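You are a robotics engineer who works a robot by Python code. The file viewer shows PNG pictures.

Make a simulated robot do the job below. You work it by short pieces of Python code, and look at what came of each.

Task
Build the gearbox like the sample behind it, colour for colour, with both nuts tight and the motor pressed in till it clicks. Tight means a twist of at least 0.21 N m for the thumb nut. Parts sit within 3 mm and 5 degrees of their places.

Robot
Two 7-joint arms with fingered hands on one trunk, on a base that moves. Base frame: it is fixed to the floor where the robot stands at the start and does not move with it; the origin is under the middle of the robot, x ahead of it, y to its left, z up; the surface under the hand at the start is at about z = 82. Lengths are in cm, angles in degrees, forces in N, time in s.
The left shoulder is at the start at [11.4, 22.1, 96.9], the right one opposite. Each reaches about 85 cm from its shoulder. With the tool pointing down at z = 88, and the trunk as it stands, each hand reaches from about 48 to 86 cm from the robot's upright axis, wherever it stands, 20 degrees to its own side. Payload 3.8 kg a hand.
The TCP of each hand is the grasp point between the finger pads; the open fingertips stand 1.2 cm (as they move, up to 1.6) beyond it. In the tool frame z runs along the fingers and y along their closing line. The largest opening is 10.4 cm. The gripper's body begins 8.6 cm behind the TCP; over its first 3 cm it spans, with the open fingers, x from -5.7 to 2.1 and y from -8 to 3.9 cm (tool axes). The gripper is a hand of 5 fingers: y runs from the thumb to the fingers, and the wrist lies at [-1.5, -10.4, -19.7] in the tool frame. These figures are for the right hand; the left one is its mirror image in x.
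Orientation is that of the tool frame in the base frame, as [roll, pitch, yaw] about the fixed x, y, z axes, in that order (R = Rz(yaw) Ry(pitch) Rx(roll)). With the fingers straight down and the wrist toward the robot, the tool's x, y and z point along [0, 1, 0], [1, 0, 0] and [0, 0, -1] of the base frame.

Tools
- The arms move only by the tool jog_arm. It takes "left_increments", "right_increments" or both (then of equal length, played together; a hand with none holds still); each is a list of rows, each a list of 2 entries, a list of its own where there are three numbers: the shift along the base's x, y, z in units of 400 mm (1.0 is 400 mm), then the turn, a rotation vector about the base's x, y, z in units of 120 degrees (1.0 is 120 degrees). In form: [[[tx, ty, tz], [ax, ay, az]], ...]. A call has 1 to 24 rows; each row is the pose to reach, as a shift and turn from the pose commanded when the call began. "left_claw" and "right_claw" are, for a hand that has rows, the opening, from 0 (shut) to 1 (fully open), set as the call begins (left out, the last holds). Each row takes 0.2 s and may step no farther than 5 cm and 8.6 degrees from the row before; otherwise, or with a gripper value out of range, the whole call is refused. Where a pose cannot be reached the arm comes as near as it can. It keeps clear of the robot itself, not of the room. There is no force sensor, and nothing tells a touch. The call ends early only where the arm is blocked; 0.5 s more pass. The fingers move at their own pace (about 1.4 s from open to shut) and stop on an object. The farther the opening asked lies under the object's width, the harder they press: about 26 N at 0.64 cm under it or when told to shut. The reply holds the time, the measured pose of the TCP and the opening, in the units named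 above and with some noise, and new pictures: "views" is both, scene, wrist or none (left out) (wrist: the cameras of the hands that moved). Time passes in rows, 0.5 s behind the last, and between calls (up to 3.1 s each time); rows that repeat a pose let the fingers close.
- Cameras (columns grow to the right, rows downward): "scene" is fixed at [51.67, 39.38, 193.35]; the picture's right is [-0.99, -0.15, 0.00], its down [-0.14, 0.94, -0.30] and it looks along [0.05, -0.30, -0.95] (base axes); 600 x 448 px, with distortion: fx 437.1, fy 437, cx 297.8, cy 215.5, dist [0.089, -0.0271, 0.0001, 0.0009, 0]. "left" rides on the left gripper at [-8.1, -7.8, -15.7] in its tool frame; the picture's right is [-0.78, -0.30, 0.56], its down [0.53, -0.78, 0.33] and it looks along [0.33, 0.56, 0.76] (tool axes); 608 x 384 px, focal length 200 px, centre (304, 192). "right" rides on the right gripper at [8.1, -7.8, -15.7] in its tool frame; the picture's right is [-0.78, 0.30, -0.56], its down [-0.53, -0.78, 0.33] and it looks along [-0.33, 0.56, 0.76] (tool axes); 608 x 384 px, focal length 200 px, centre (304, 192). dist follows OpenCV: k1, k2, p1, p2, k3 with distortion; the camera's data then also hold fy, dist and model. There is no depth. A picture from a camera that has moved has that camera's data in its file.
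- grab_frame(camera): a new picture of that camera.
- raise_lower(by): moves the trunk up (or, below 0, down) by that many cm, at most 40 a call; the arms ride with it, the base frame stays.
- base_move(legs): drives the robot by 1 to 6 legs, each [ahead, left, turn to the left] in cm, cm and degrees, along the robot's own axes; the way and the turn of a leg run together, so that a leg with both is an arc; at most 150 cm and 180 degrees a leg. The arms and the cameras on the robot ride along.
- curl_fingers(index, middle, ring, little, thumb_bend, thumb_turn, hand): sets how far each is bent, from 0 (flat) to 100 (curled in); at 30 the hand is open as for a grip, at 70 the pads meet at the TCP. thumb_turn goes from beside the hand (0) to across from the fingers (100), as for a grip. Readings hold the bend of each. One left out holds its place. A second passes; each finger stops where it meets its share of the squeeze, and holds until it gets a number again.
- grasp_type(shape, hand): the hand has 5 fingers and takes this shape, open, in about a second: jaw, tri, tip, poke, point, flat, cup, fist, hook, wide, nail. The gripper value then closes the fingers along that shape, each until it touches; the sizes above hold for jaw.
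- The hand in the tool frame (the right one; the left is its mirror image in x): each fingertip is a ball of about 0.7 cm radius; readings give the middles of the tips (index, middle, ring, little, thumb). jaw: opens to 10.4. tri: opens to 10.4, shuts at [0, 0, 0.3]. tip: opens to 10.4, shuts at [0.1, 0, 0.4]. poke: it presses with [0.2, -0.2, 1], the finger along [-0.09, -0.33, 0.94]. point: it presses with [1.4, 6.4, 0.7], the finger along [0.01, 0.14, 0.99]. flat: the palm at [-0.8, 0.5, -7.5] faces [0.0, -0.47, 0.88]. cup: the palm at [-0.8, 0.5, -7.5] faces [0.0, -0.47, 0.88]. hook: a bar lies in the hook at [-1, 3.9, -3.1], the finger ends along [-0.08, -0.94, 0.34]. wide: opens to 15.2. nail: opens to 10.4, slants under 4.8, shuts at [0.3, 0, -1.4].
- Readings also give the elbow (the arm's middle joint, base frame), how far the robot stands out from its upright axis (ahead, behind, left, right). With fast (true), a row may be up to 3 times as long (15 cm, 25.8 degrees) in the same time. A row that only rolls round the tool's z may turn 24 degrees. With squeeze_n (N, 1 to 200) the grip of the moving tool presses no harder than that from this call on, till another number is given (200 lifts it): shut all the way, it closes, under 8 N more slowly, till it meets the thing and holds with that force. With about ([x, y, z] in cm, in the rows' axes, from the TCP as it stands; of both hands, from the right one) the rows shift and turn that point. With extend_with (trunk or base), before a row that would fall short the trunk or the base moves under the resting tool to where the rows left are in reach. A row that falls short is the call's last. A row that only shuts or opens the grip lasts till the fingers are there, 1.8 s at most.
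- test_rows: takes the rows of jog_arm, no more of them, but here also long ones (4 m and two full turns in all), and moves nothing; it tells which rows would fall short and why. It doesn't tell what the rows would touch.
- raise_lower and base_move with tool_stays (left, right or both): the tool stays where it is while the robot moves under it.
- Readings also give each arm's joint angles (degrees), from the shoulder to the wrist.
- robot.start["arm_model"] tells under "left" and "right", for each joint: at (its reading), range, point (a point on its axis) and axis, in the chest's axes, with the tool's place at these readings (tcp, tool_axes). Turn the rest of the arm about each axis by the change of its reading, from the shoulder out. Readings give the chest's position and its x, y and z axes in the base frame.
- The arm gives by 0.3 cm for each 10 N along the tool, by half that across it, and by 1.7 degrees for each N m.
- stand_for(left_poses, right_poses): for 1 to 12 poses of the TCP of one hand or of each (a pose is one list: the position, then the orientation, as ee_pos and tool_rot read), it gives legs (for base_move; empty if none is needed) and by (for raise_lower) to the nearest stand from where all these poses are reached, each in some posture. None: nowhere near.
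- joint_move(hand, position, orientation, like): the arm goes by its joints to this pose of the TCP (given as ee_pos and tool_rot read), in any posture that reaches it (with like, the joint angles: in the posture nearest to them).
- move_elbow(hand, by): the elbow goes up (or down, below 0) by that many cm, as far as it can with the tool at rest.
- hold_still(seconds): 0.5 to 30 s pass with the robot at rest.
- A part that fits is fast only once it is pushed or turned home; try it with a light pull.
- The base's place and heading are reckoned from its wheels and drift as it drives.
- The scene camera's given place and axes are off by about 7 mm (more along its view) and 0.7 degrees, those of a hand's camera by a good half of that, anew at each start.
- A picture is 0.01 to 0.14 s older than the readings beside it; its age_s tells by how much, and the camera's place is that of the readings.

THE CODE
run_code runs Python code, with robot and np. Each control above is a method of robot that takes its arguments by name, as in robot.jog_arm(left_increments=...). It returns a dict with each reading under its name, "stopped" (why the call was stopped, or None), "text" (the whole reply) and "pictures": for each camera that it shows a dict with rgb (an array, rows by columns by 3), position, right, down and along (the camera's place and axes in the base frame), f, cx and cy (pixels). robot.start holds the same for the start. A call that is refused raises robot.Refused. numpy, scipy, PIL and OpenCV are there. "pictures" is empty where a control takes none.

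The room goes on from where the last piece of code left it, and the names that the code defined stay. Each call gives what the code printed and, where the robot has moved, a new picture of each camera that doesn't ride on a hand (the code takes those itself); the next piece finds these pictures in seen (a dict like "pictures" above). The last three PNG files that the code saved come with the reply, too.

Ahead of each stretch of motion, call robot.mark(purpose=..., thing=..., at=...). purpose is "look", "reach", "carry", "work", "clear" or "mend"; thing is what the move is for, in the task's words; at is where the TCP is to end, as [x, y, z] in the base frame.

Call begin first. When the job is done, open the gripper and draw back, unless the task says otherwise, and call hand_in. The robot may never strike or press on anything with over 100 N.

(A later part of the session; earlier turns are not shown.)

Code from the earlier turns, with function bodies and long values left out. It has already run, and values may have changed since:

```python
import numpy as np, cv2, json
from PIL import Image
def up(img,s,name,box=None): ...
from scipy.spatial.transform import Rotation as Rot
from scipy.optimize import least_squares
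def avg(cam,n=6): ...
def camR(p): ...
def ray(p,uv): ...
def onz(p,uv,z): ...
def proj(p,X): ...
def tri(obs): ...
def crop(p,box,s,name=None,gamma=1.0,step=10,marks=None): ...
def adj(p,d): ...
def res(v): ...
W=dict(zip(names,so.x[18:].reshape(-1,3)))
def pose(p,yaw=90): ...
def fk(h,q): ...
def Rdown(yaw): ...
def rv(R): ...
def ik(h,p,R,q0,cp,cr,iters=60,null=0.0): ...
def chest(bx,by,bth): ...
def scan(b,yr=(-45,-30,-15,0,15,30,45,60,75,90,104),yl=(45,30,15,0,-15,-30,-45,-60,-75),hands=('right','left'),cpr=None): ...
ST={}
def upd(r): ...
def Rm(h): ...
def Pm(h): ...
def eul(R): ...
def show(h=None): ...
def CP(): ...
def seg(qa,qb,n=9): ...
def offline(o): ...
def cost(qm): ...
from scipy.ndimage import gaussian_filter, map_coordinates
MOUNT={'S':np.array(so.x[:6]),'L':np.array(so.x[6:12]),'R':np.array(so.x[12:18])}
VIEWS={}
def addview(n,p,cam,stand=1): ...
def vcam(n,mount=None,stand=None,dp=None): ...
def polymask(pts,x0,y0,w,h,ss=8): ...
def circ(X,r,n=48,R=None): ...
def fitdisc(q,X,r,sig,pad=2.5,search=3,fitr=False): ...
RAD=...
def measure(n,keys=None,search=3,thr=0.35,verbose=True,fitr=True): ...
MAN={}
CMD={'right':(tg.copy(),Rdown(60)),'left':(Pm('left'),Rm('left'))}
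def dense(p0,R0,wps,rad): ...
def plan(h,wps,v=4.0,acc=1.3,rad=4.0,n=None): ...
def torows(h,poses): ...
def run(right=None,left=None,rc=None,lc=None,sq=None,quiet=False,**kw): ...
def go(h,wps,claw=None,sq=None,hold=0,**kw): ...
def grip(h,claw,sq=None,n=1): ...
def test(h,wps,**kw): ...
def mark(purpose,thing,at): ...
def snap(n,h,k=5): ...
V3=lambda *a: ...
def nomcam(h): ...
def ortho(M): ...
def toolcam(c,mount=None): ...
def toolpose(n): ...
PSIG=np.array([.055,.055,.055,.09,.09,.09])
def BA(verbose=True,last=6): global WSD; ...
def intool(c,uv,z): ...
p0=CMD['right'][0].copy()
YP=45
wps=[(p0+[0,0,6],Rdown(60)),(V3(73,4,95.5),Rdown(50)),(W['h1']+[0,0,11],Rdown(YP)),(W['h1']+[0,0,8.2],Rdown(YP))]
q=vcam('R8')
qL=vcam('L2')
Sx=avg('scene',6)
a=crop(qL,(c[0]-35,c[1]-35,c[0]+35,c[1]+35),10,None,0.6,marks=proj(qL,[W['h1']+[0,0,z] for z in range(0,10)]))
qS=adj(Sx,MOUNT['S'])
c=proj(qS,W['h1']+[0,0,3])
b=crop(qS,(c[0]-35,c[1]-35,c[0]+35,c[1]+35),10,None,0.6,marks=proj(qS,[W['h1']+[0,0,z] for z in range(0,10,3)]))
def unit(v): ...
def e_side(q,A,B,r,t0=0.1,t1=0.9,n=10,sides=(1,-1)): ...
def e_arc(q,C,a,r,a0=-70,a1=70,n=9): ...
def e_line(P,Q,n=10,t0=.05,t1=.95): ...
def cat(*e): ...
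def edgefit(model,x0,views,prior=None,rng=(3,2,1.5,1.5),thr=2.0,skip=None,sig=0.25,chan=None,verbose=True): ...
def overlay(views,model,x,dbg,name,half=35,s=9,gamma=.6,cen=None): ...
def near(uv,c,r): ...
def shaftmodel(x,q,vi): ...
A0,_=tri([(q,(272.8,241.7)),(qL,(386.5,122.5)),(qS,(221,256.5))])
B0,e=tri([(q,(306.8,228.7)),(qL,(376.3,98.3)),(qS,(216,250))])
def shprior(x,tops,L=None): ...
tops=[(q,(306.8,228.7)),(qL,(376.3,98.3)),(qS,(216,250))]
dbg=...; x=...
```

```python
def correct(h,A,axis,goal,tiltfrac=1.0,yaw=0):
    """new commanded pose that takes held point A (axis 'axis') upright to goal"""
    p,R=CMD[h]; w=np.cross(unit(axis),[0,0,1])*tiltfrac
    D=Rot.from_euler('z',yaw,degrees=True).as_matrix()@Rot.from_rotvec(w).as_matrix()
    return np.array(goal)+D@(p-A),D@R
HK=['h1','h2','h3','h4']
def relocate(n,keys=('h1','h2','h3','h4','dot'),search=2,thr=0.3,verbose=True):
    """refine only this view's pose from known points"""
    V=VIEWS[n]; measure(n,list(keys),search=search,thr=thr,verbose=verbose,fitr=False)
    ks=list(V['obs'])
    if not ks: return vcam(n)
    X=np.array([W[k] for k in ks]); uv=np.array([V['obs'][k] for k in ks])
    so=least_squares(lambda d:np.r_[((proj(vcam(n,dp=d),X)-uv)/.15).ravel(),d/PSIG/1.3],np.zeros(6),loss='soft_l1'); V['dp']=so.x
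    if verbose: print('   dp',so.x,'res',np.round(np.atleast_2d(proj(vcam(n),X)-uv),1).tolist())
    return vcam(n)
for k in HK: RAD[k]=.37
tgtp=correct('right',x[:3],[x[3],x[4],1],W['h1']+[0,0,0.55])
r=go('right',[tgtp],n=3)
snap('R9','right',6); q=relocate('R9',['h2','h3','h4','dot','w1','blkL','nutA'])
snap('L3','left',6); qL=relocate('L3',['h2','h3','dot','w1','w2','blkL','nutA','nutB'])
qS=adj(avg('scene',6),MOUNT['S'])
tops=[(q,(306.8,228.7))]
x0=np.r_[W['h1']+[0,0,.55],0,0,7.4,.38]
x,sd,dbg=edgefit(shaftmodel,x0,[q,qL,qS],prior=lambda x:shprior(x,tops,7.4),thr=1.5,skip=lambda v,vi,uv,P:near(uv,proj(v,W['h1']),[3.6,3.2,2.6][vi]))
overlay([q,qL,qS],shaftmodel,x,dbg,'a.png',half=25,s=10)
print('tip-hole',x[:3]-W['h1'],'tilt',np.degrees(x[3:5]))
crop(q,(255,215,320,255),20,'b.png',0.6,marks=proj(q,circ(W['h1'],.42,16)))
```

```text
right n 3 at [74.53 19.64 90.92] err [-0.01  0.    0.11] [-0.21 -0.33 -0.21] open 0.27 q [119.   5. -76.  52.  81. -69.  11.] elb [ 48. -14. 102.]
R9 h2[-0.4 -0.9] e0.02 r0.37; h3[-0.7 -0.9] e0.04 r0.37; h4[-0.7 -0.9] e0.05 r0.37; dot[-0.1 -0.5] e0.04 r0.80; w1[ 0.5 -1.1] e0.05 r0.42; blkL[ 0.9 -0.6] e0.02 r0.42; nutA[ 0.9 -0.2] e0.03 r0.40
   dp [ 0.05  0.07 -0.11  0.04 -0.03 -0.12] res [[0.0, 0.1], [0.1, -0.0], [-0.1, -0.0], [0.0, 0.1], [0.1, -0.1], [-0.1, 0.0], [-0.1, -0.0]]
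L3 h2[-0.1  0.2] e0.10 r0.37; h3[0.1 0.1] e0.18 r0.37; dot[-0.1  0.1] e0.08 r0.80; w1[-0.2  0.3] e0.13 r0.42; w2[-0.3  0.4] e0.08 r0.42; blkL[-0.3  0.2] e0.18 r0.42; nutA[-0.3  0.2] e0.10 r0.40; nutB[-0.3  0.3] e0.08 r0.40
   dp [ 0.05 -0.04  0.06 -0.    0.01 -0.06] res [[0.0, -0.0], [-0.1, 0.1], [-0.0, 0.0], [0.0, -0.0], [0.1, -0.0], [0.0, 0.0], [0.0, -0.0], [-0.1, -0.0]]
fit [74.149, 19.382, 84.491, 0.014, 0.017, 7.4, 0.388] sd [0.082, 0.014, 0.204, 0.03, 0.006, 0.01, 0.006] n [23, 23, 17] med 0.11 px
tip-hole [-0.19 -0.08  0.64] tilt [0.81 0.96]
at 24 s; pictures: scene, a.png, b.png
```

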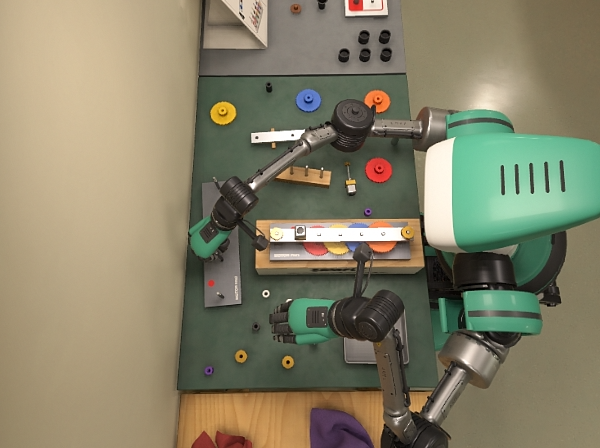

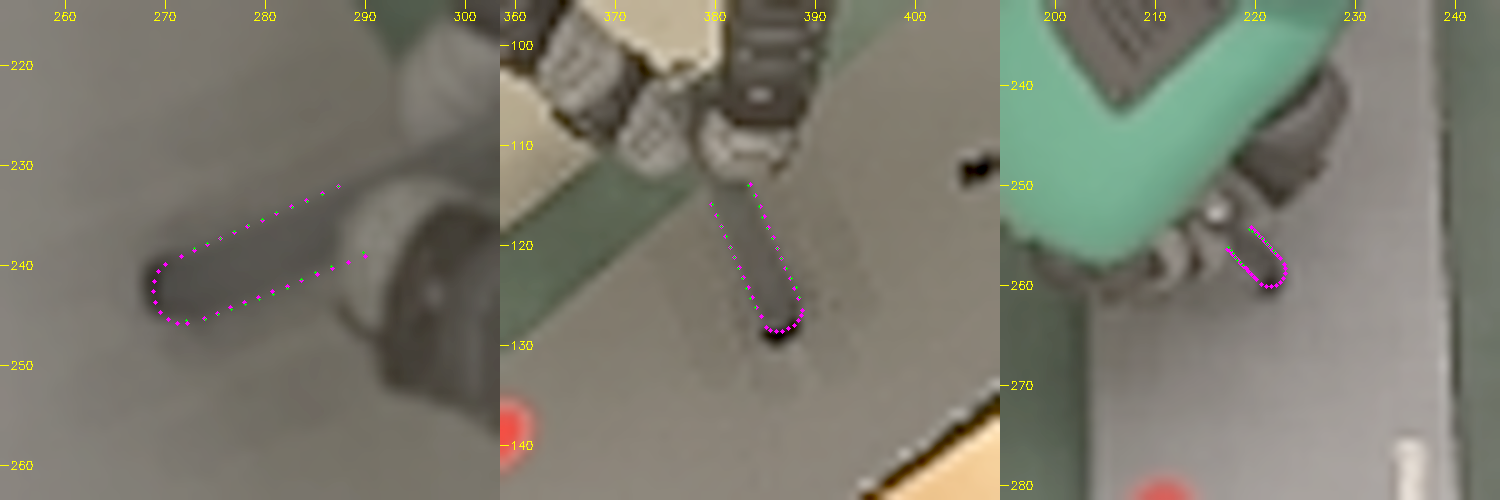

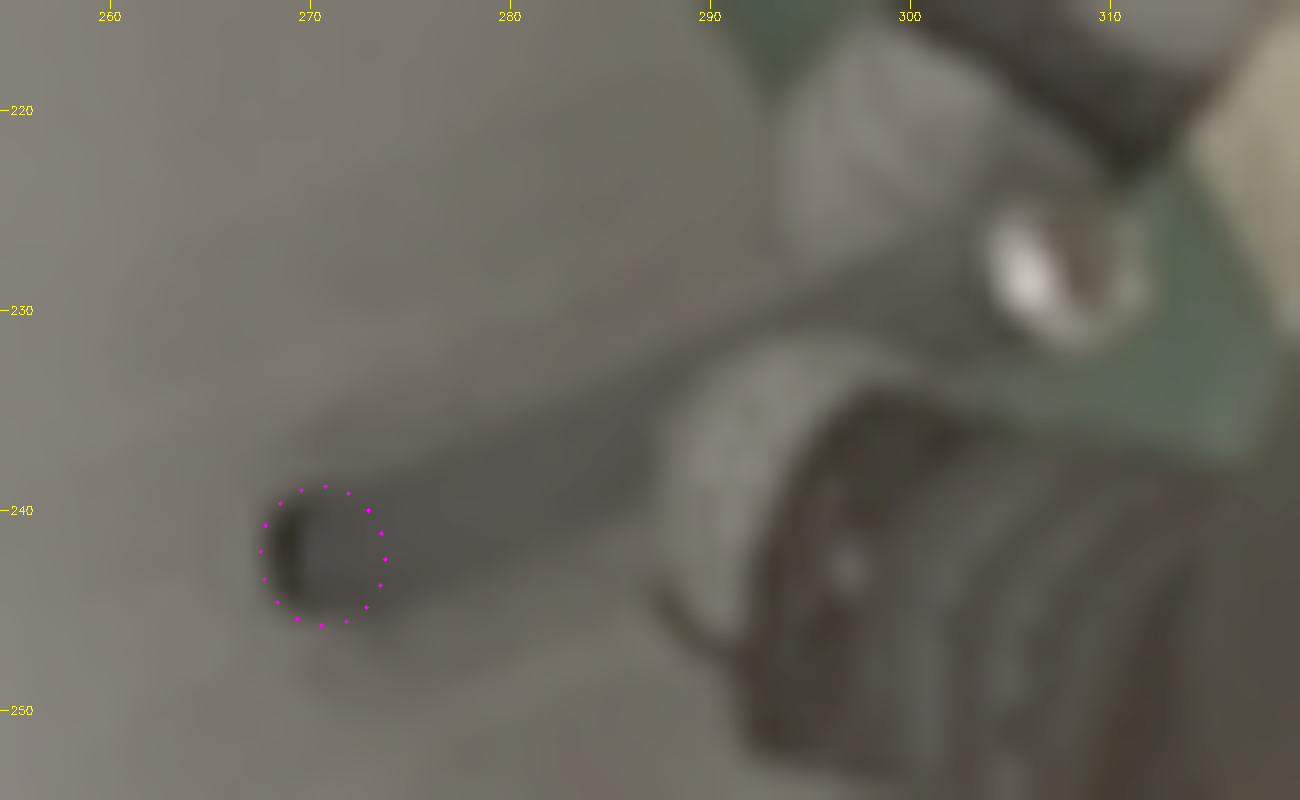

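```python
def carry(qa,qb,X): return (camR(qb)@(camR(qa).T@(np.array(X)-qa['position']).T)).T+qb['position']
A8=V3(74.192,19.034,85.695); B8=A8+unit([-0.007,0.025,1])*7.37
A9,B9=carry(vcam('R8'),vcam('R9'),np.array([A8,B8])); print(A9-W['h1'],np.degrees((B9-A9)[:2]/7.37),toolpose('R9')[0]-CMD['right'][0],toolpose('R8')[0]-V3(74.35,19.36,92.1))
x,sd,dbg=edgefit(shaftmodel,np.r_[A9,(B9-A9)[:2]/7.37,7.37,.385],[q,qL,qS],prior=lambda x:np.r_[shprior(x,[(q,(307.3,228.2))],7.37),(x[2]-A9[2])/.04,(x[3:5]-(B9-A9)[:2]/7.37)/.008],thr=1.5,skip=lambda v,vi,uv,P:near(uv,proj(v,W['h1']),[3.9,3.2,2.6][vi]))
print(x[:3]-W['h1'],np.degrees(x[3:5]))
```

```text
[-0.02 -0.07  0.6 ] [-0.09  0.5 ] [-0.1  -0.01  0.2 ] [-0.06  0.01  0.15]
fit [74.175, 19.381, 84.476, 0.009, 0.017, 7.371, 0.388] sd [0.055, 0.013, 0.051, 0.018, 0.005, 0.01, 0.006] n [24, 23, 17] med 0.13 px
[-0.16 -0.08  0.63] [0.51 0.99]
at 24 s; pictures: none, as the robot has not moved
```

```python
A=W['h1']+[-0.05,-0.075,0.6]
p1,R1_=correct('right',A,[0,0.012,1],W['h1']+[0,0,0.3])
r=run(right=[(p1,R1_)]+[(p1-[0,0,d],R1_) for d in (0.15,0.35,0.55,0.8)])
q=snap('R10','right',5); q=relocate('R10',['h2','h3','h4','dot','w1','blkL','nutA'],verbose=False); print(toolpose('R10')[0]-CMD['right'][0],ST['right_fingertips'])
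crop(q,(255,215,320,255),20,'b.png',0.6,marks=proj(q,circ(W['h1'],.42,16)))
```

```text
right n 5 at [74.56 19.61 89.79] err [-0.03 -0.03  0.08] [ 0.1  -0.18 -0.23] open 0.2 q [118.   7. -78.  54.  83. -66.  12.] elb [ 48. -14. 101.]
[-0.09 -0.03  0.18] [[0.19, 0.26, 0.25], [-0.93, -0.29, -5.52], [-2.55, -0.53, -6.28], [-3.58, -0.71, -6.81], [0.06, -0.91, 0.17]]
at 26 s; pictures: scene, b.png
```

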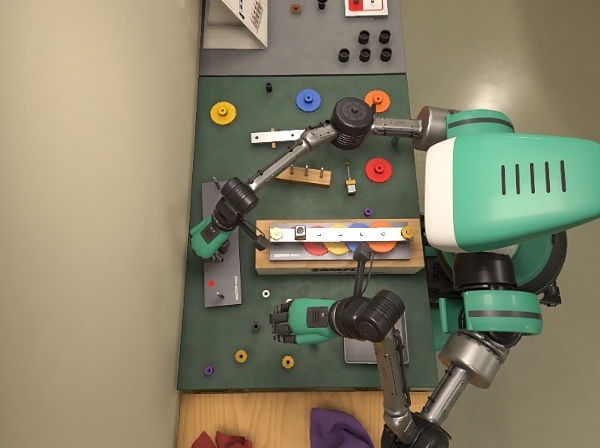

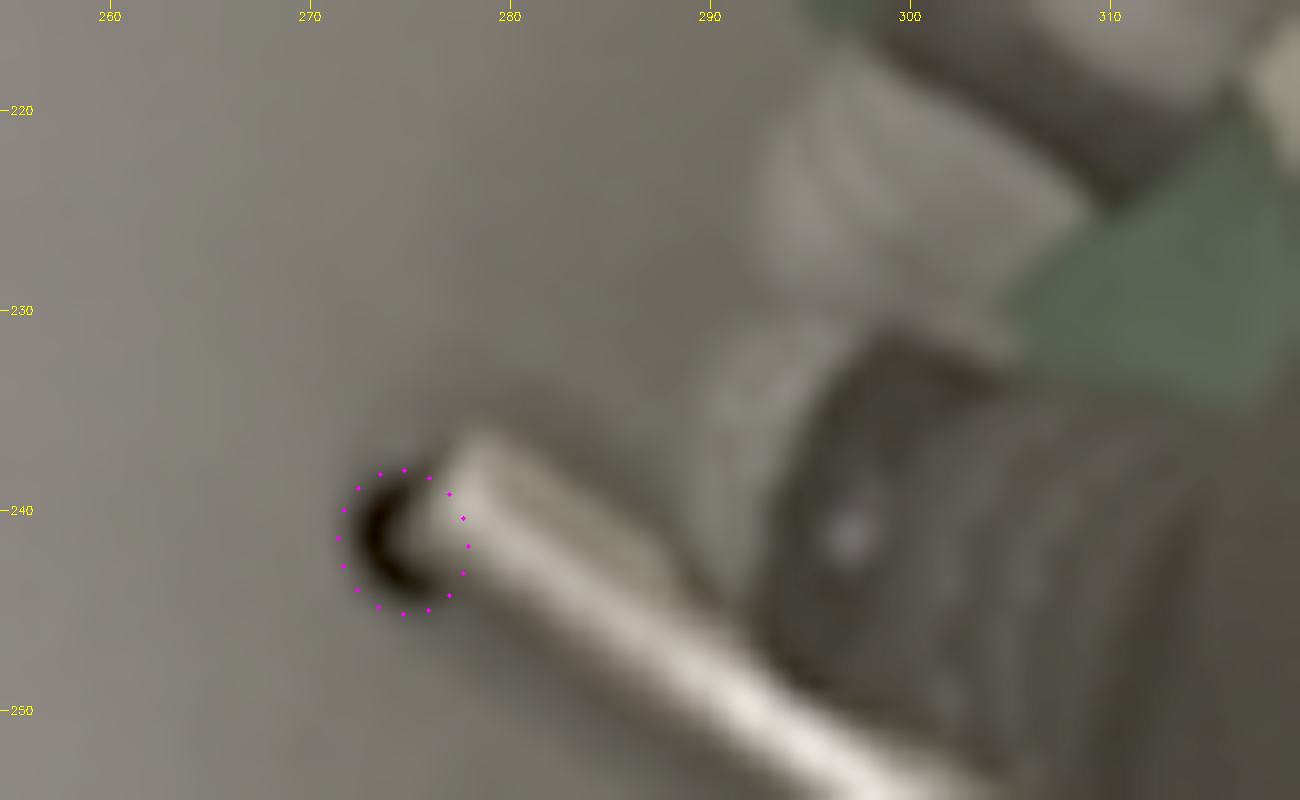

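```python
crop(q,(200,170,400,370),6,'b.png',0.6)
snap('L4','left',6); qL=relocate('L4',['h2','h3','dot','w1','w2','blkL','nutA','nutB'],verbose=False)
qS=adj(avg('scene',6),MOUNT['S'])
a=crop(qL,(340,70,460,190),6,None,0.6); b=crop(qS,(170,190,290,310),6,None,0.6)
Image.fromarray(np.hstack([a,b])).save('a.png')
```

```text
at 26 s; pictures: b.png, a.png
```

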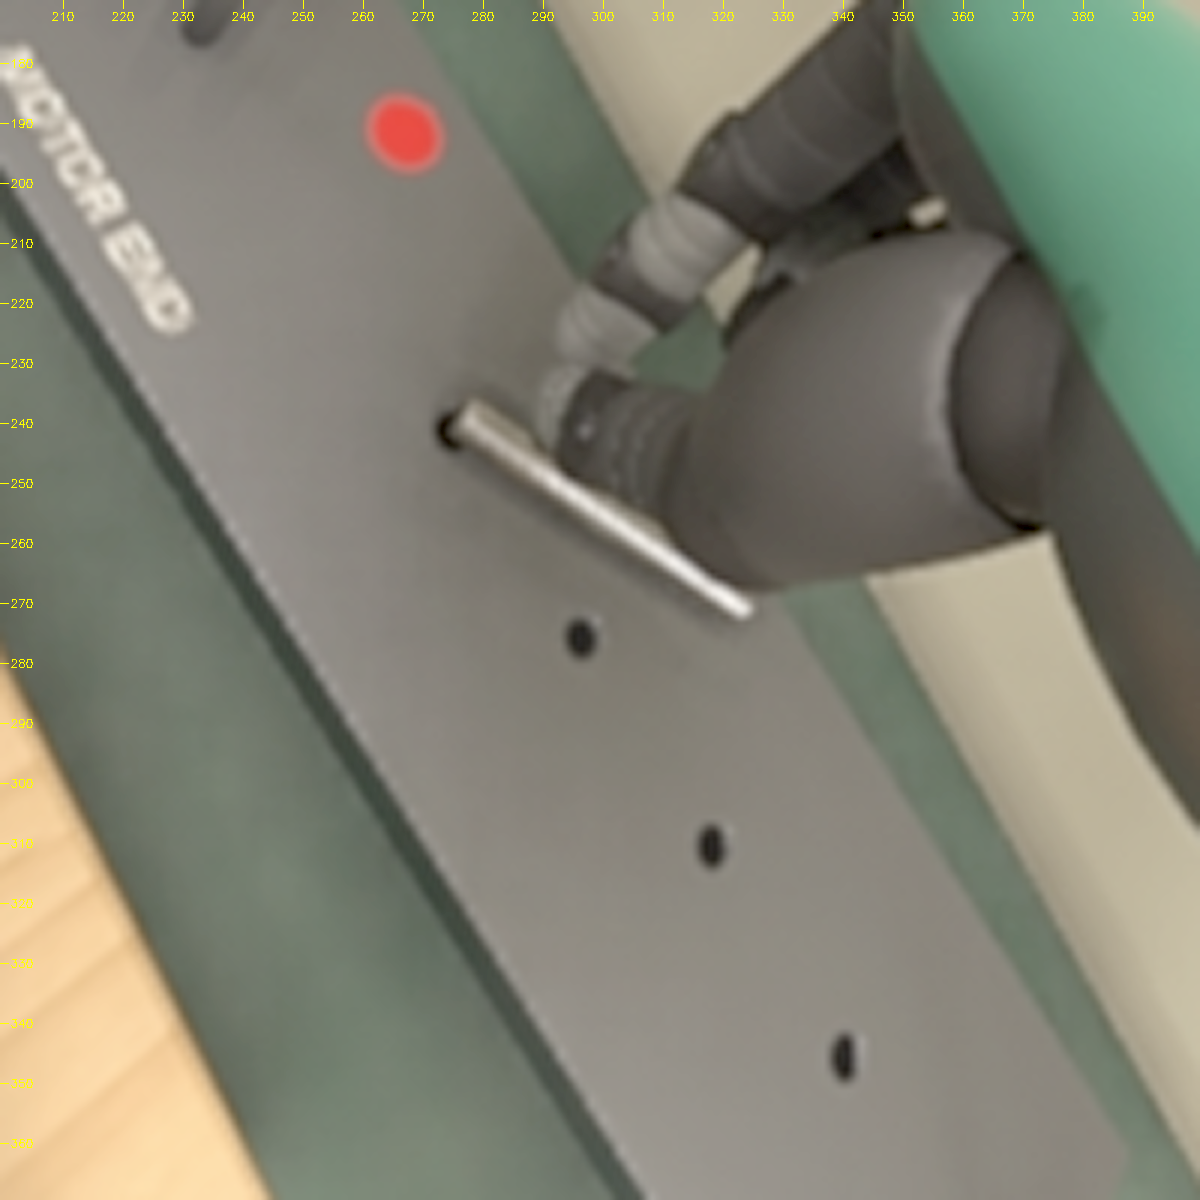

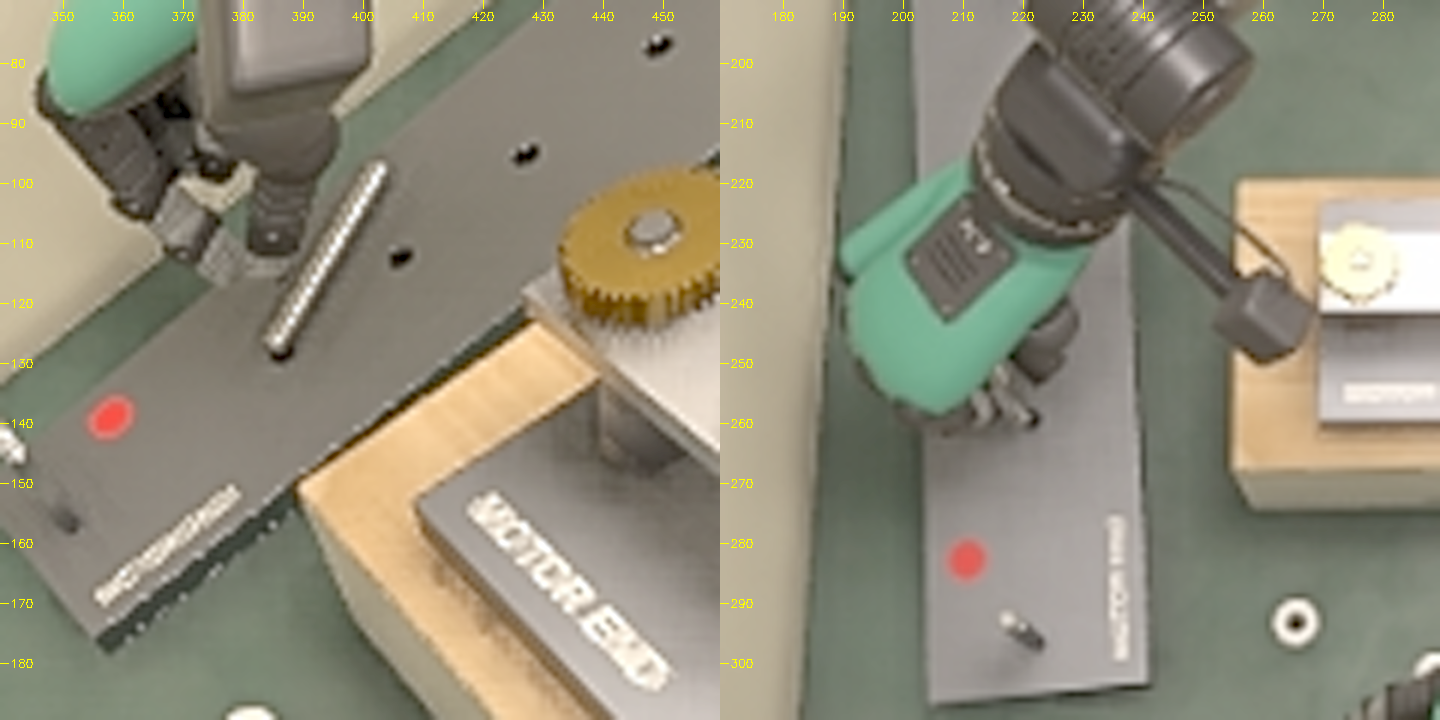

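```python
p0=CMD['right'][0].copy()
mark('reach','second shaft',W['sh2']+[0,0,-1])
wps=[(p0+[0,0,5.5],Rdown(45)),(V3(72.5,3,96),Rdown(52)),(W['sh2']+[0,0,5],Rdown(60)),(W['sh2']+[0,0,2.2],Rdown(60))]
r=go('right',wps,claw=0.07,rad=4)
print(ST['right_fingertips'],ST['right_bend'])
r=upd(robot.curl_fingers(hand='right',middle=69,thumb_bend=57)); print(ST['right_fingertips'],ST['right_bend'],ST['right_opening'])
q=snap('R11','right',5)
crop(q,(240,175,360,295),9,'a.png',0.7,marks=proj(toolcam('R'),np.array(ST['right_fingertips'])[[0,1,4]]))
```

```text
right n 14 at [60.45 -6.63 92.01] err [-0.09  0.02  0.1 ] [-0.19 -0.12 -0.  ] open 0.75 q [112.  63. -66. 110. 101. -76.  -3.] elb [ 38. -40.  98.]
[[0.13, 0.96, 0.45], [-0.9, -0.26, -4.74], [-2.47, -0.65, -5.54], [-3.73, -0.78, -6.24], [-0.01, -1.18, 0.33]] [67.0, 93.0, 95.0, 96.0, 67.0, 100.0]
[[0.13, 0.96, 0.45], [-0.92, -0.19, -3.82], [-2.47, -0.65, -5.54], [-3.73, -0.78, -6.24], [-0.13, -2.57, 0.36]] [67.0, 88.0, 95.0, 96.0, 58.0, 100.0] 2.16
at 31 s; pictures: scene, a.png
```

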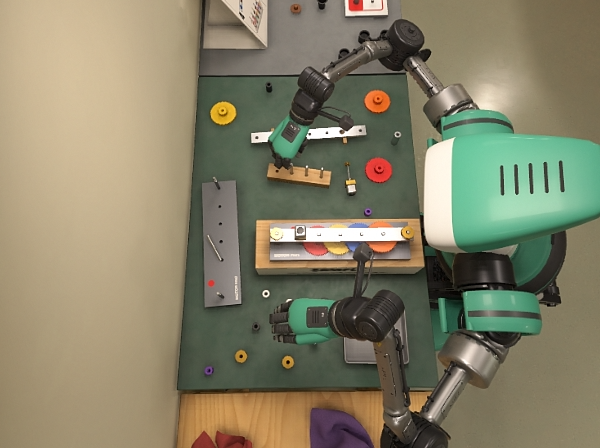

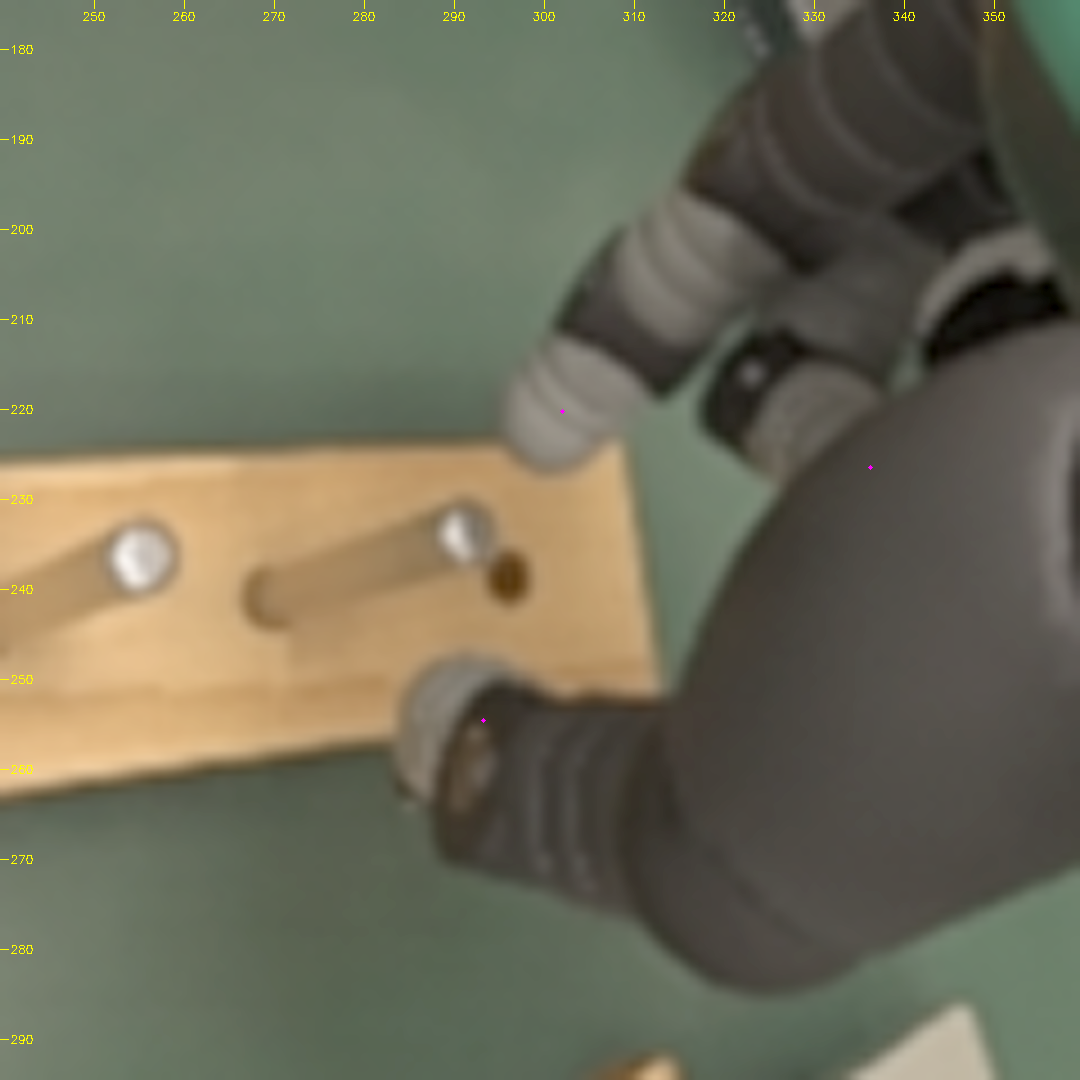

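```python
r=upd(robot.curl_fingers(hand='right',middle=69)); print(ST['right_fingertips'],ST['right_bend'],ST['right_opening'],r['stopped']); print(r['text'])
q=snap('R11','right',5)
crop(q,(240,155,380,295),8,'a.png',0.7,marks=proj(toolcam('R'),np.array(ST['right_fingertips'])[[0,1,4]]))
```

```text
[[0.13, 0.96, 0.45], [-0.87, -0.35, -3.33], [-2.47, -0.65, -5.54], [-3.73, -0.78, -6.24], [-0.13, -2.57, 0.36]] [67.0, 86.0, 95.0, 96.0, 58.0, 100.0] 2.16 None
time_s: 31.7
left_ee_pos: [50.87, 31.54, 106.43]
left_tool_rot: [-180.0, 0.0, 97.8]
left_opening: 10.35
left_shape: jaw
left_bend: [30.0, 30.0, 30.0, 30.0, 30.0, 97.0]
left_fingertips: [[-0.62, 5.75, 0.25], [1.06, 5.9, 0.44], [2.81, 6.16, 0.07], [4.34, 5.73, -1.9], [0.05, -5.92, 0.16]]
left_joint angles: [121.4, 53.3, -46.2, 110.1, 81.4, -115.1, 48.7]
left_elbow: [28.16, 50.42, 102.15]
right_ee_pos: [60.46, -6.61, 92.04]
right_tool_rot: [-179.9, 0.1, 150.0]
right_opening: 2.16
right_shape: fingers
right_bend: [67.0, 86.0, 95.0, 96.0, 58.0, 100.0]
right_fingertips: [[0.13, 0.96, 0.45], [-0.87, -0.35, -3.33], [-2.47, -0.65, -5.54], [-3.73, -0.78, -6.24], [-0.13, -2.57, 0.36]]
right_joint angles: [112.4, 63.1, -65.7, 110.4, 101.2, -76.4, -2.7]
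right_elbow: [37.61, -40.27, 98.38]
trunk travel left (down, up): [-7.5, 38.1]
robot x, y, heading: [4.84, 2.81, 7.9]
stands out: [60.3, 36.6, 52.2, 54.3]
chest position: [12.26, 3.81, 98.41]
chest axes: [[0.921, 0.1268, -0.3685], [-0.1364, 0.9907, 0.0], [0.365, 0.0502, 0.9296]]
at 32 s; pictures: scene, a.png
```

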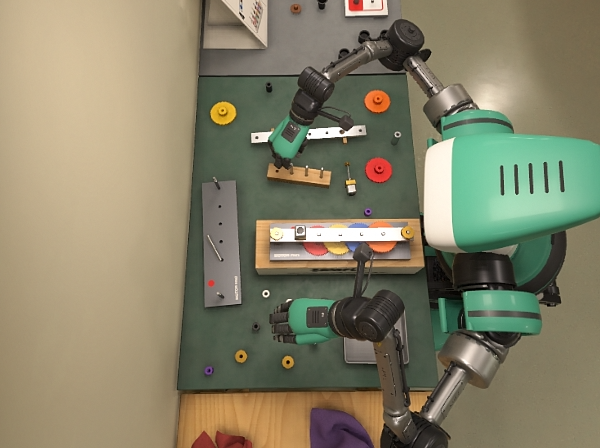

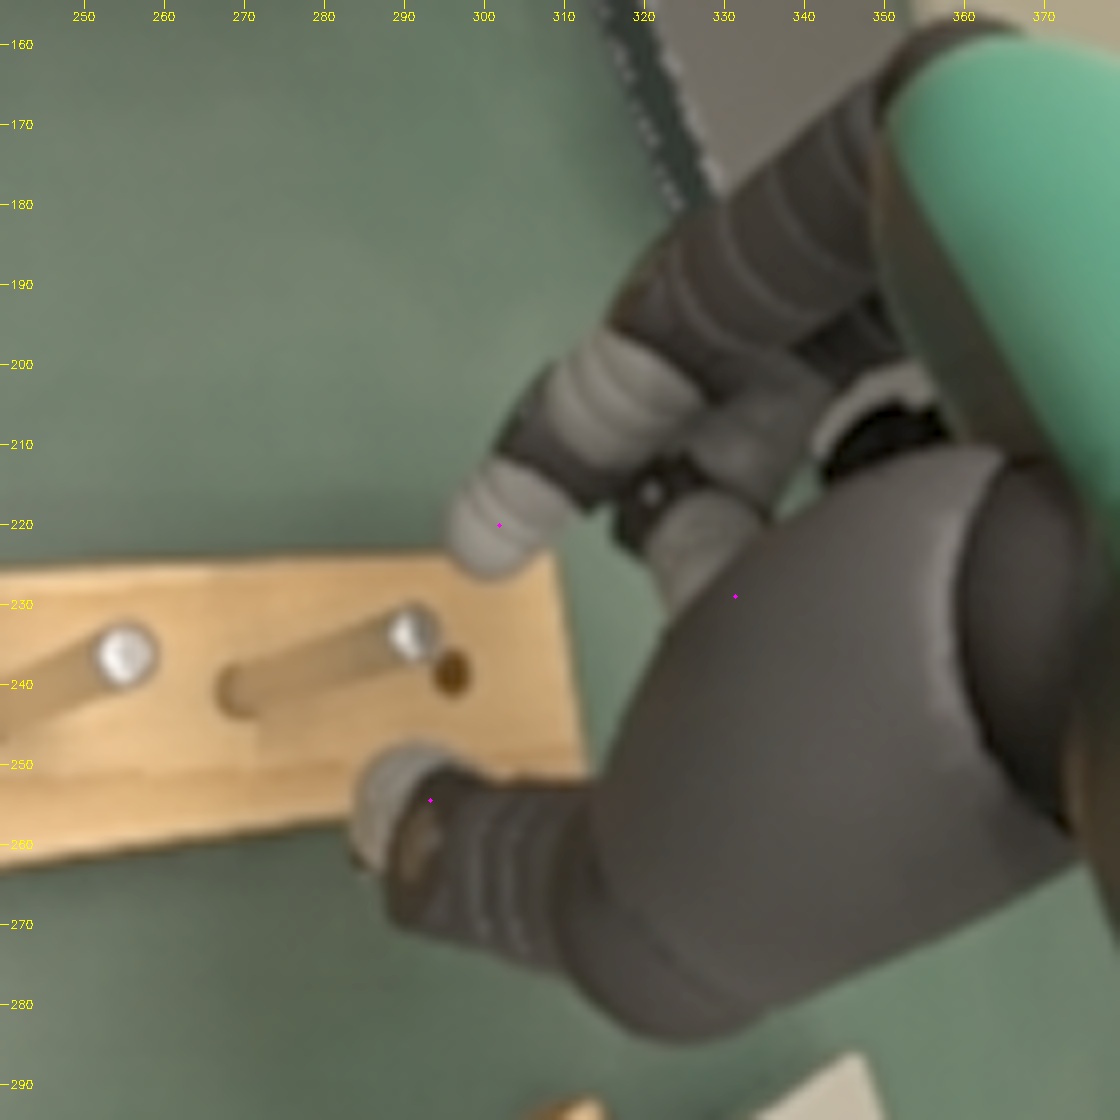

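```python
r=upd(robot.curl_fingers(hand='right',index=66,middle=66)); print(ST['right_fingertips'],ST['right_bend'],ST['right_opening'],r['stopped'])
q=snap('R11','right',5)
crop(q,(240,155,380,295),8,'a.png',0.7,marks=proj(toolcam('R'),np.array(ST['right_fingertips'])[[0,1,4]]))
```

```text
[[0.35, 1.18, 0.42], [-0.98, -0.07, -2.62], [-2.47, -0.65, -5.54], [-3.73, -0.78, -6.24], [-0.13, -2.57, 0.36]] [66.0, 82.0, 95.0, 96.0, 58.0, 100.0] 2.4 None
at 33 s; pictures: scene, a.png
```

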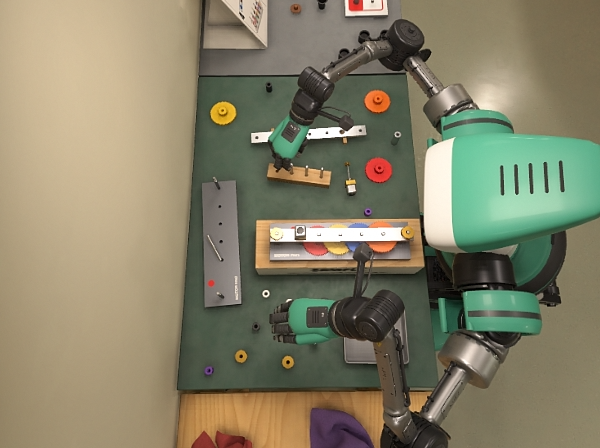

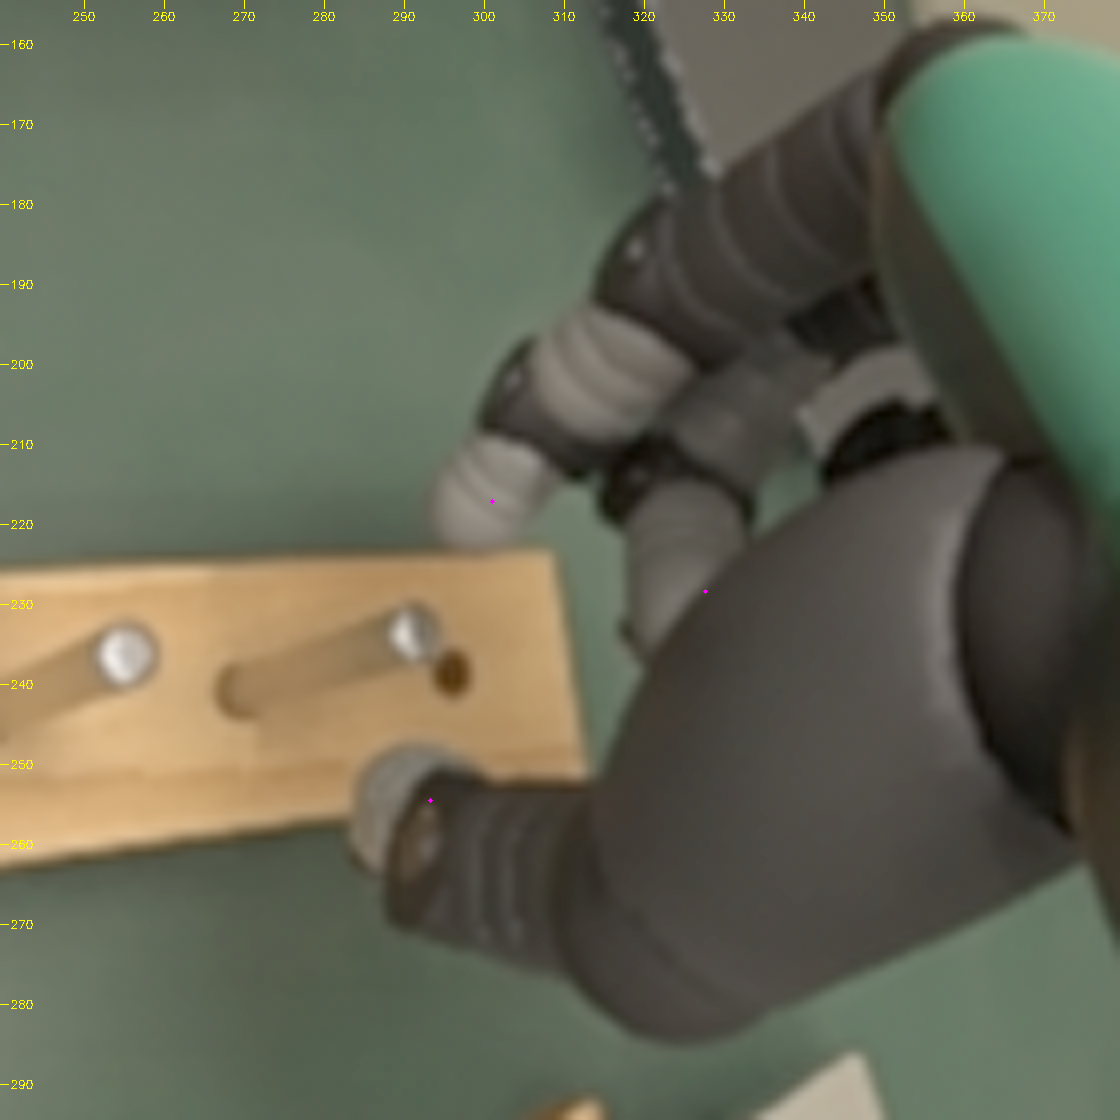

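```python
r=go('right',[(W['sh2']+[0,0,1.6],Rdown(60))],sq=30,n=1)
r=upd(robot.curl_fingers(hand='right',middle=66)); print(ST['right_fingertips'],ST['right_bend'],ST['right_opening'],r['stopped'])
q=snap('R11','right',5)
crop(q,(240,155,380,295),8,'a.png',0.7,marks=proj(toolcam('R'),np.array(ST['right_fingertips'])[[0,1,4]]))
```

```text
right n 1 at [60.65 -6.63 91.4 ] err [0.11 0.02 0.09] [-0.14 -0.04 -0.  ] open 2.4 q [112.  63. -66. 111. 101. -76.  -3.] elb [ 38. -40.  98.]
[[0.56, 1.3, 0.42], [-1.16, 1.22, 0.38], [-2.47, -0.65, -5.54], [-3.73, -0.78, -6.24], [-0.13, -2.57, 0.36]] [66.0, 66.0, 95.0, 96.0, 58.0, 100.0] 2.41 None
at 35 s; pictures: scene, a.png
```

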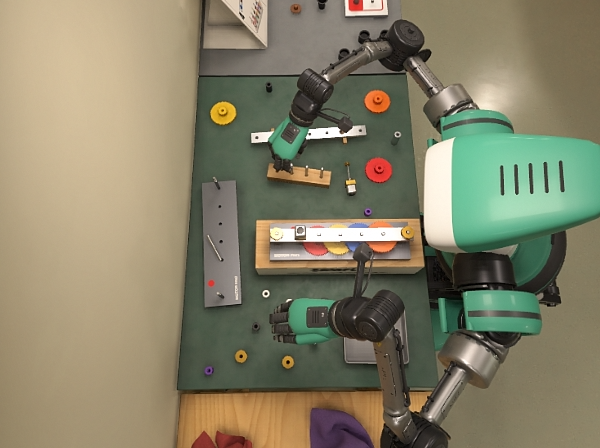

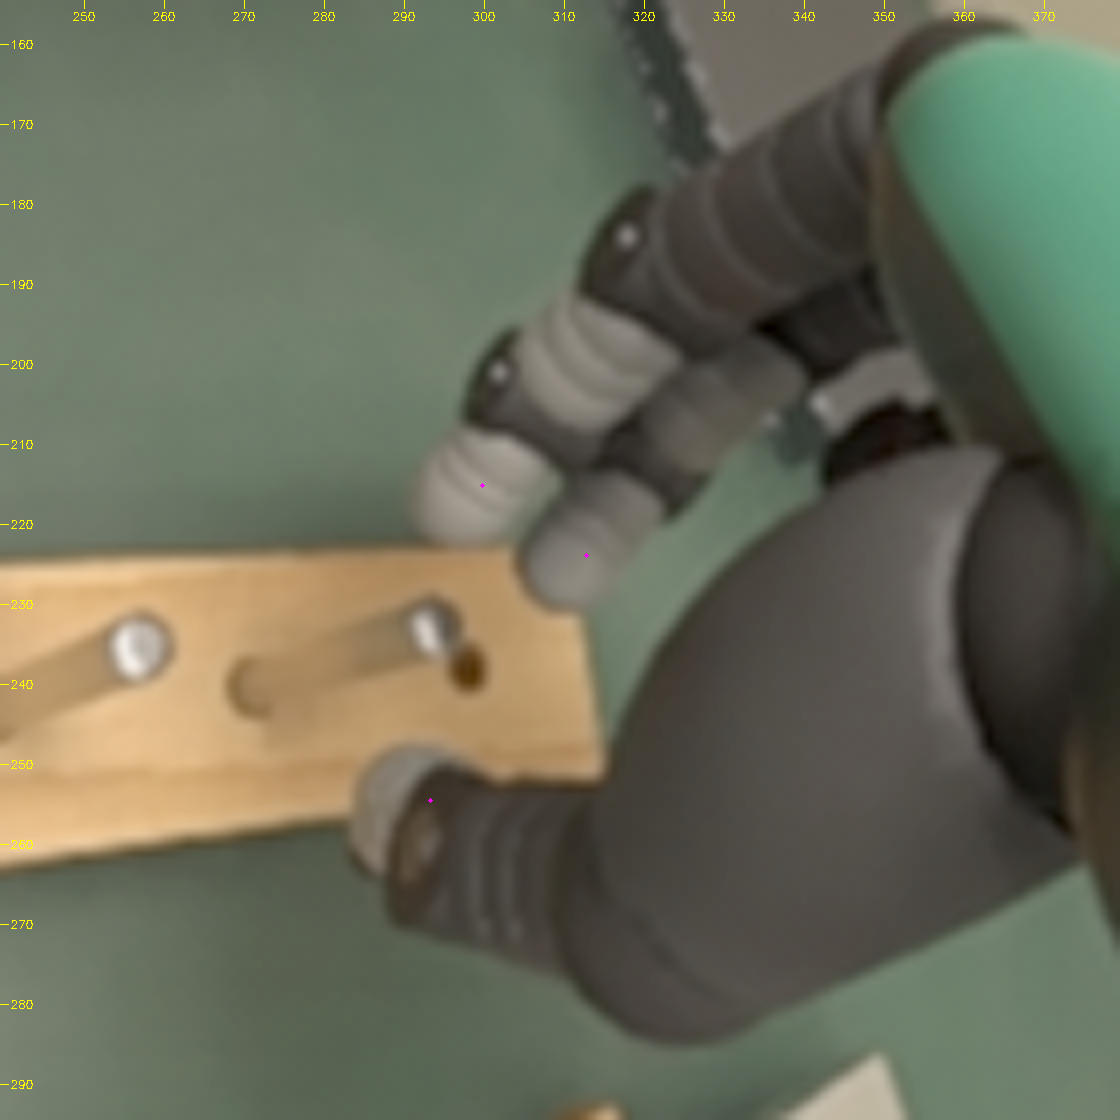

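```python
r=upd(robot.curl_fingers(hand='right',index=69,middle=69,thumb_bend=61)); print(ST['right_fingertips'],ST['right_bend'])
RAD.update(sh2=.33)
measure('R11',['sh3','sh4','h1','h2','h3','dot','Sdot','b0','b2','yel'],search=2)
q=relocate('R11',['h2','h3','dot','Sdot','b0','b2','yel'],verbose=False); tp,tR=toolpose('R11'); print(tp-CMD['right'][0])
s=onz(q,(293.7,232.6),W['sh2'][2]); print(s,W['sh2'],tR.T@(s-tp))
OFF=tp-CMD['right'][0]
def tcp_for(X,R,tool): return np.array(X)-R@np.array(tool)
R60=Rdown(60)
g=tcp_for(s,R60,[-0.3,0.15,-1.0])-OFF; print(g)
b=g+R60@[0,0.4,0]
r=go('right',[(b+[0,0,2],R60),(b,R60)],sq=8,rad=0.5,n=4)
r=go('right',[(g,R60)],n=1)
q=snap('R12','right',5)
crop(q,(260,195,340,265),14,'a.png',0.7,marks=proj(toolcam('R'),np.array(ST['right_fingertips'])[[0,1,4]]))
```

```text
[[0.56, 0.76, 0.41], [-1.08, 0.95, 0.44], [-2.47, -0.65, -5.54], [-3.73, -0.78, -6.24], [-0.13, -1.98, 0.32]] [69.0, 69.0, 95.0, 96.0, 62.0, 100.0]
R11 sh3[-1.3  2.1] e0.29 r0.26; sh4[-0.9  1.7] e0.07 r0.28; Xh1[3.6 0.5] e0.27 r0.83; h2[-0.9  0.4] e0.31 r0.37; h3[-0.6  0.6] e0.12 r0.32; dot[-0.5  0.3] e0.05 r0.89; Sdot[-0.9  0.6] e0.05 r0.81; b0[-0.4  1. ] e0.02 r0.37; b2[-0.8  1.2] e0.09 r0.39; yel[-0.3  0.7] e0.07 r0.36
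[0.05 0.13 0.04]
[60.56 -6.64 89.71] [60.54 -6.65 89.71] [-0.04 -0.11  1.65]
[60.18 -6.75 88.66]
right n 4 at [60.5  -6.38 88.65] err [ 0.12  0.03 -0.01] [-0.14 -0.04 -0.  ] open 1.38 q [108.  65. -67. 113.  99. -72.  -3.] elb [ 37. -41.  97.]
right n 1 at [60.17 -6.69 88.6 ] err [-0.01  0.06 -0.06] [-0.19 -0.12 -0.  ] open 1.38 q [108.  66. -67. 114.  99. -72.  -3.] elb [ 37. -41.  97.]
at 38 s; pictures: scene, a.png
```

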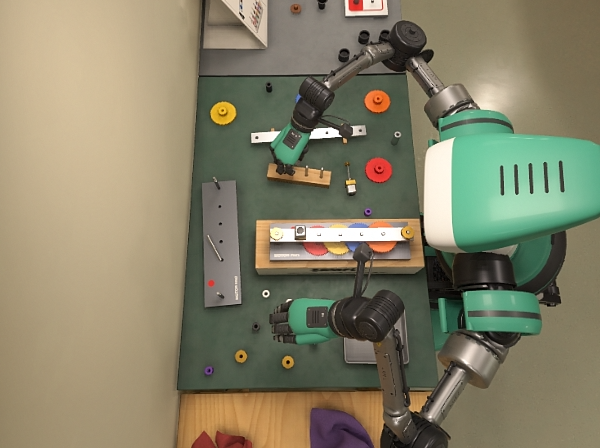

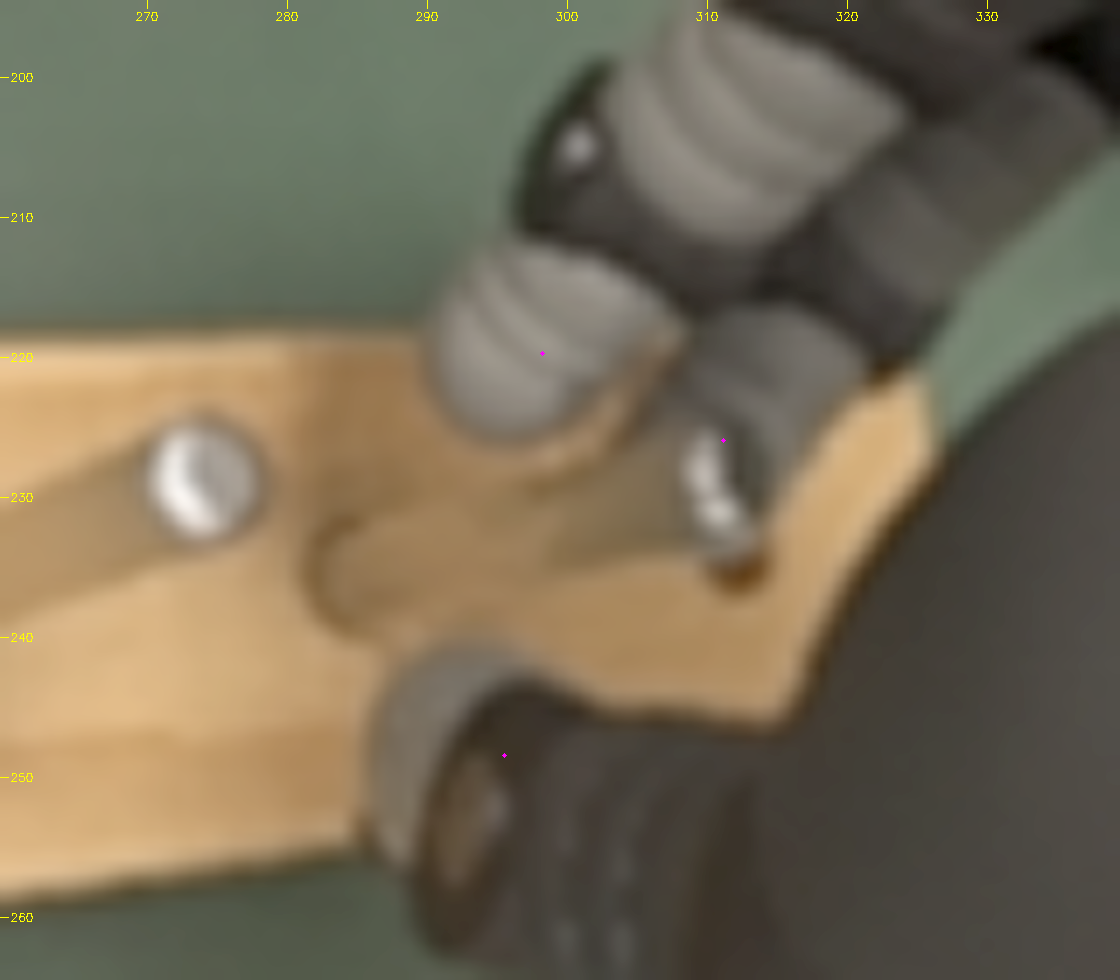

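```python
print(intool('R',(312,228.6),-1.0))
r=upd(robot.curl_fingers(hand='right',thumb_bend=70)); print(ST['right_fingertips'],ST['right_bend'],ST['right_opening'])
q=snap('R13','right',5)
crop(q,(260,195,340,265),14,'a.png',0.7,marks=proj(toolcam('R'),np.array(ST['right_fingertips'])[[0,1,4]]))
```

```text
[-0.42 -0.03 -1.  ]
[[0.56, 0.76, 0.41], [-1.08, 0.95, 0.44], [-2.47, -0.65, -5.54], [-3.73, -0.78, -6.24], [0.01, -1.06, 0.29]] [69.0, 69.0, 95.0, 96.0, 68.0, 100.0] 0.55
at 39 s; pictures: scene, a.png
```

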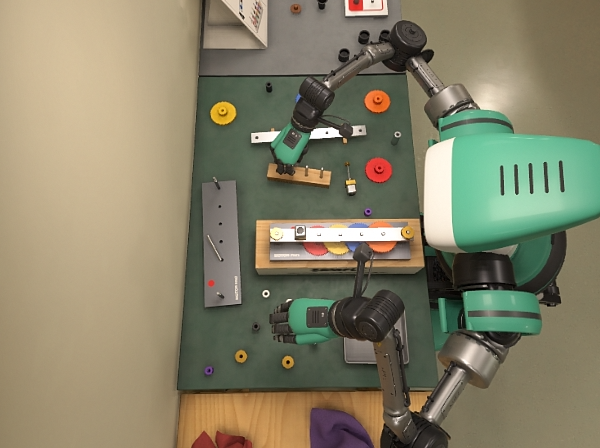

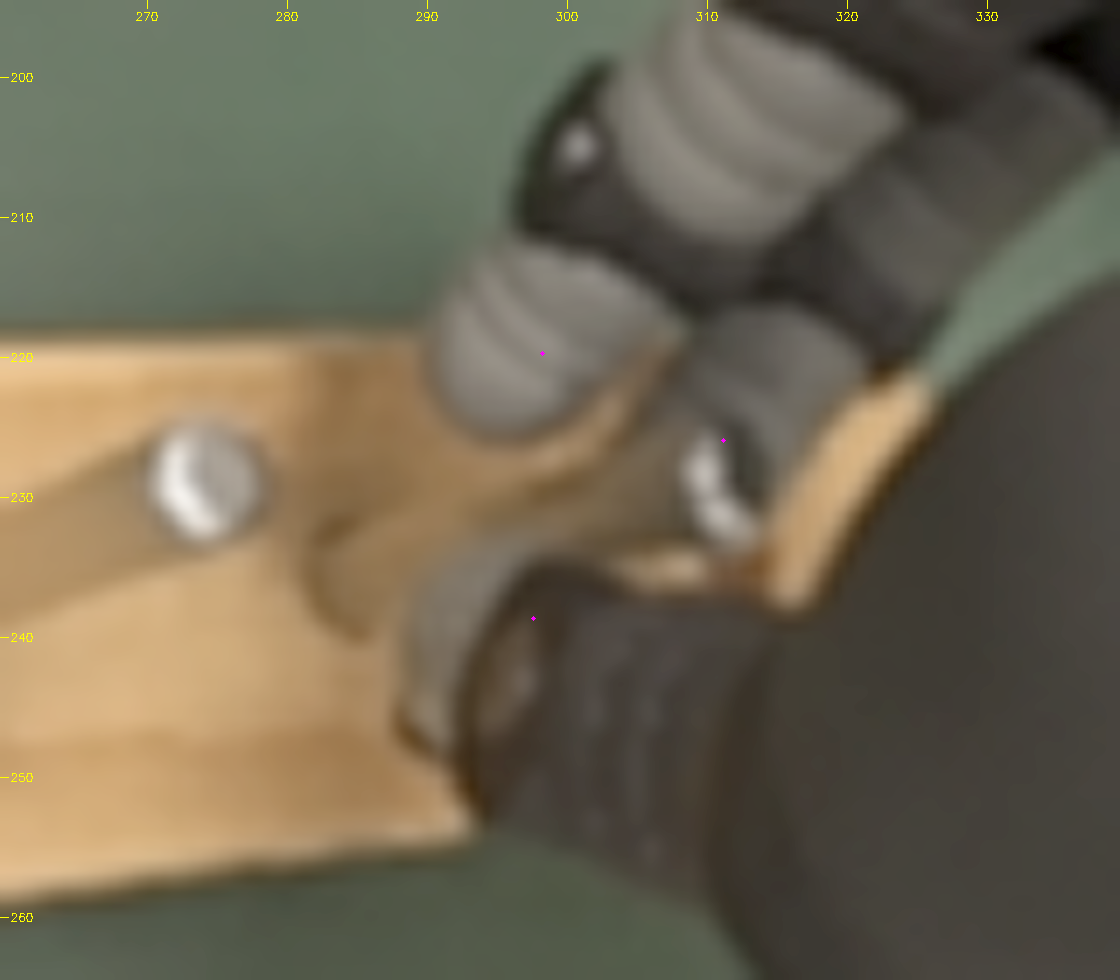

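```python
r=upd(robot.curl_fingers(hand='right',thumb_bend=72)); print(ST['right_fingertips'],ST['right_bend'],ST['right_opening'])
q=snap('R14','right',5)
crop(q,(260,195,340,265),14,'a.png',0.7,marks=proj(toolcam('R'),np.array(ST['right_fingertips'])[[0,1,4]]))
```

```text
[[0.59, 0.97, 0.52], [-1.25, 0.89, 0.47], [-2.47, -0.65, -5.54], [-3.73, -0.78, -6.24], [0.09, -0.29, 0.2]] [67.0, 68.0, 95.0, 96.0, 72.0, 100.0] 0.01
at 40 s; pictures: scene, a.png
```

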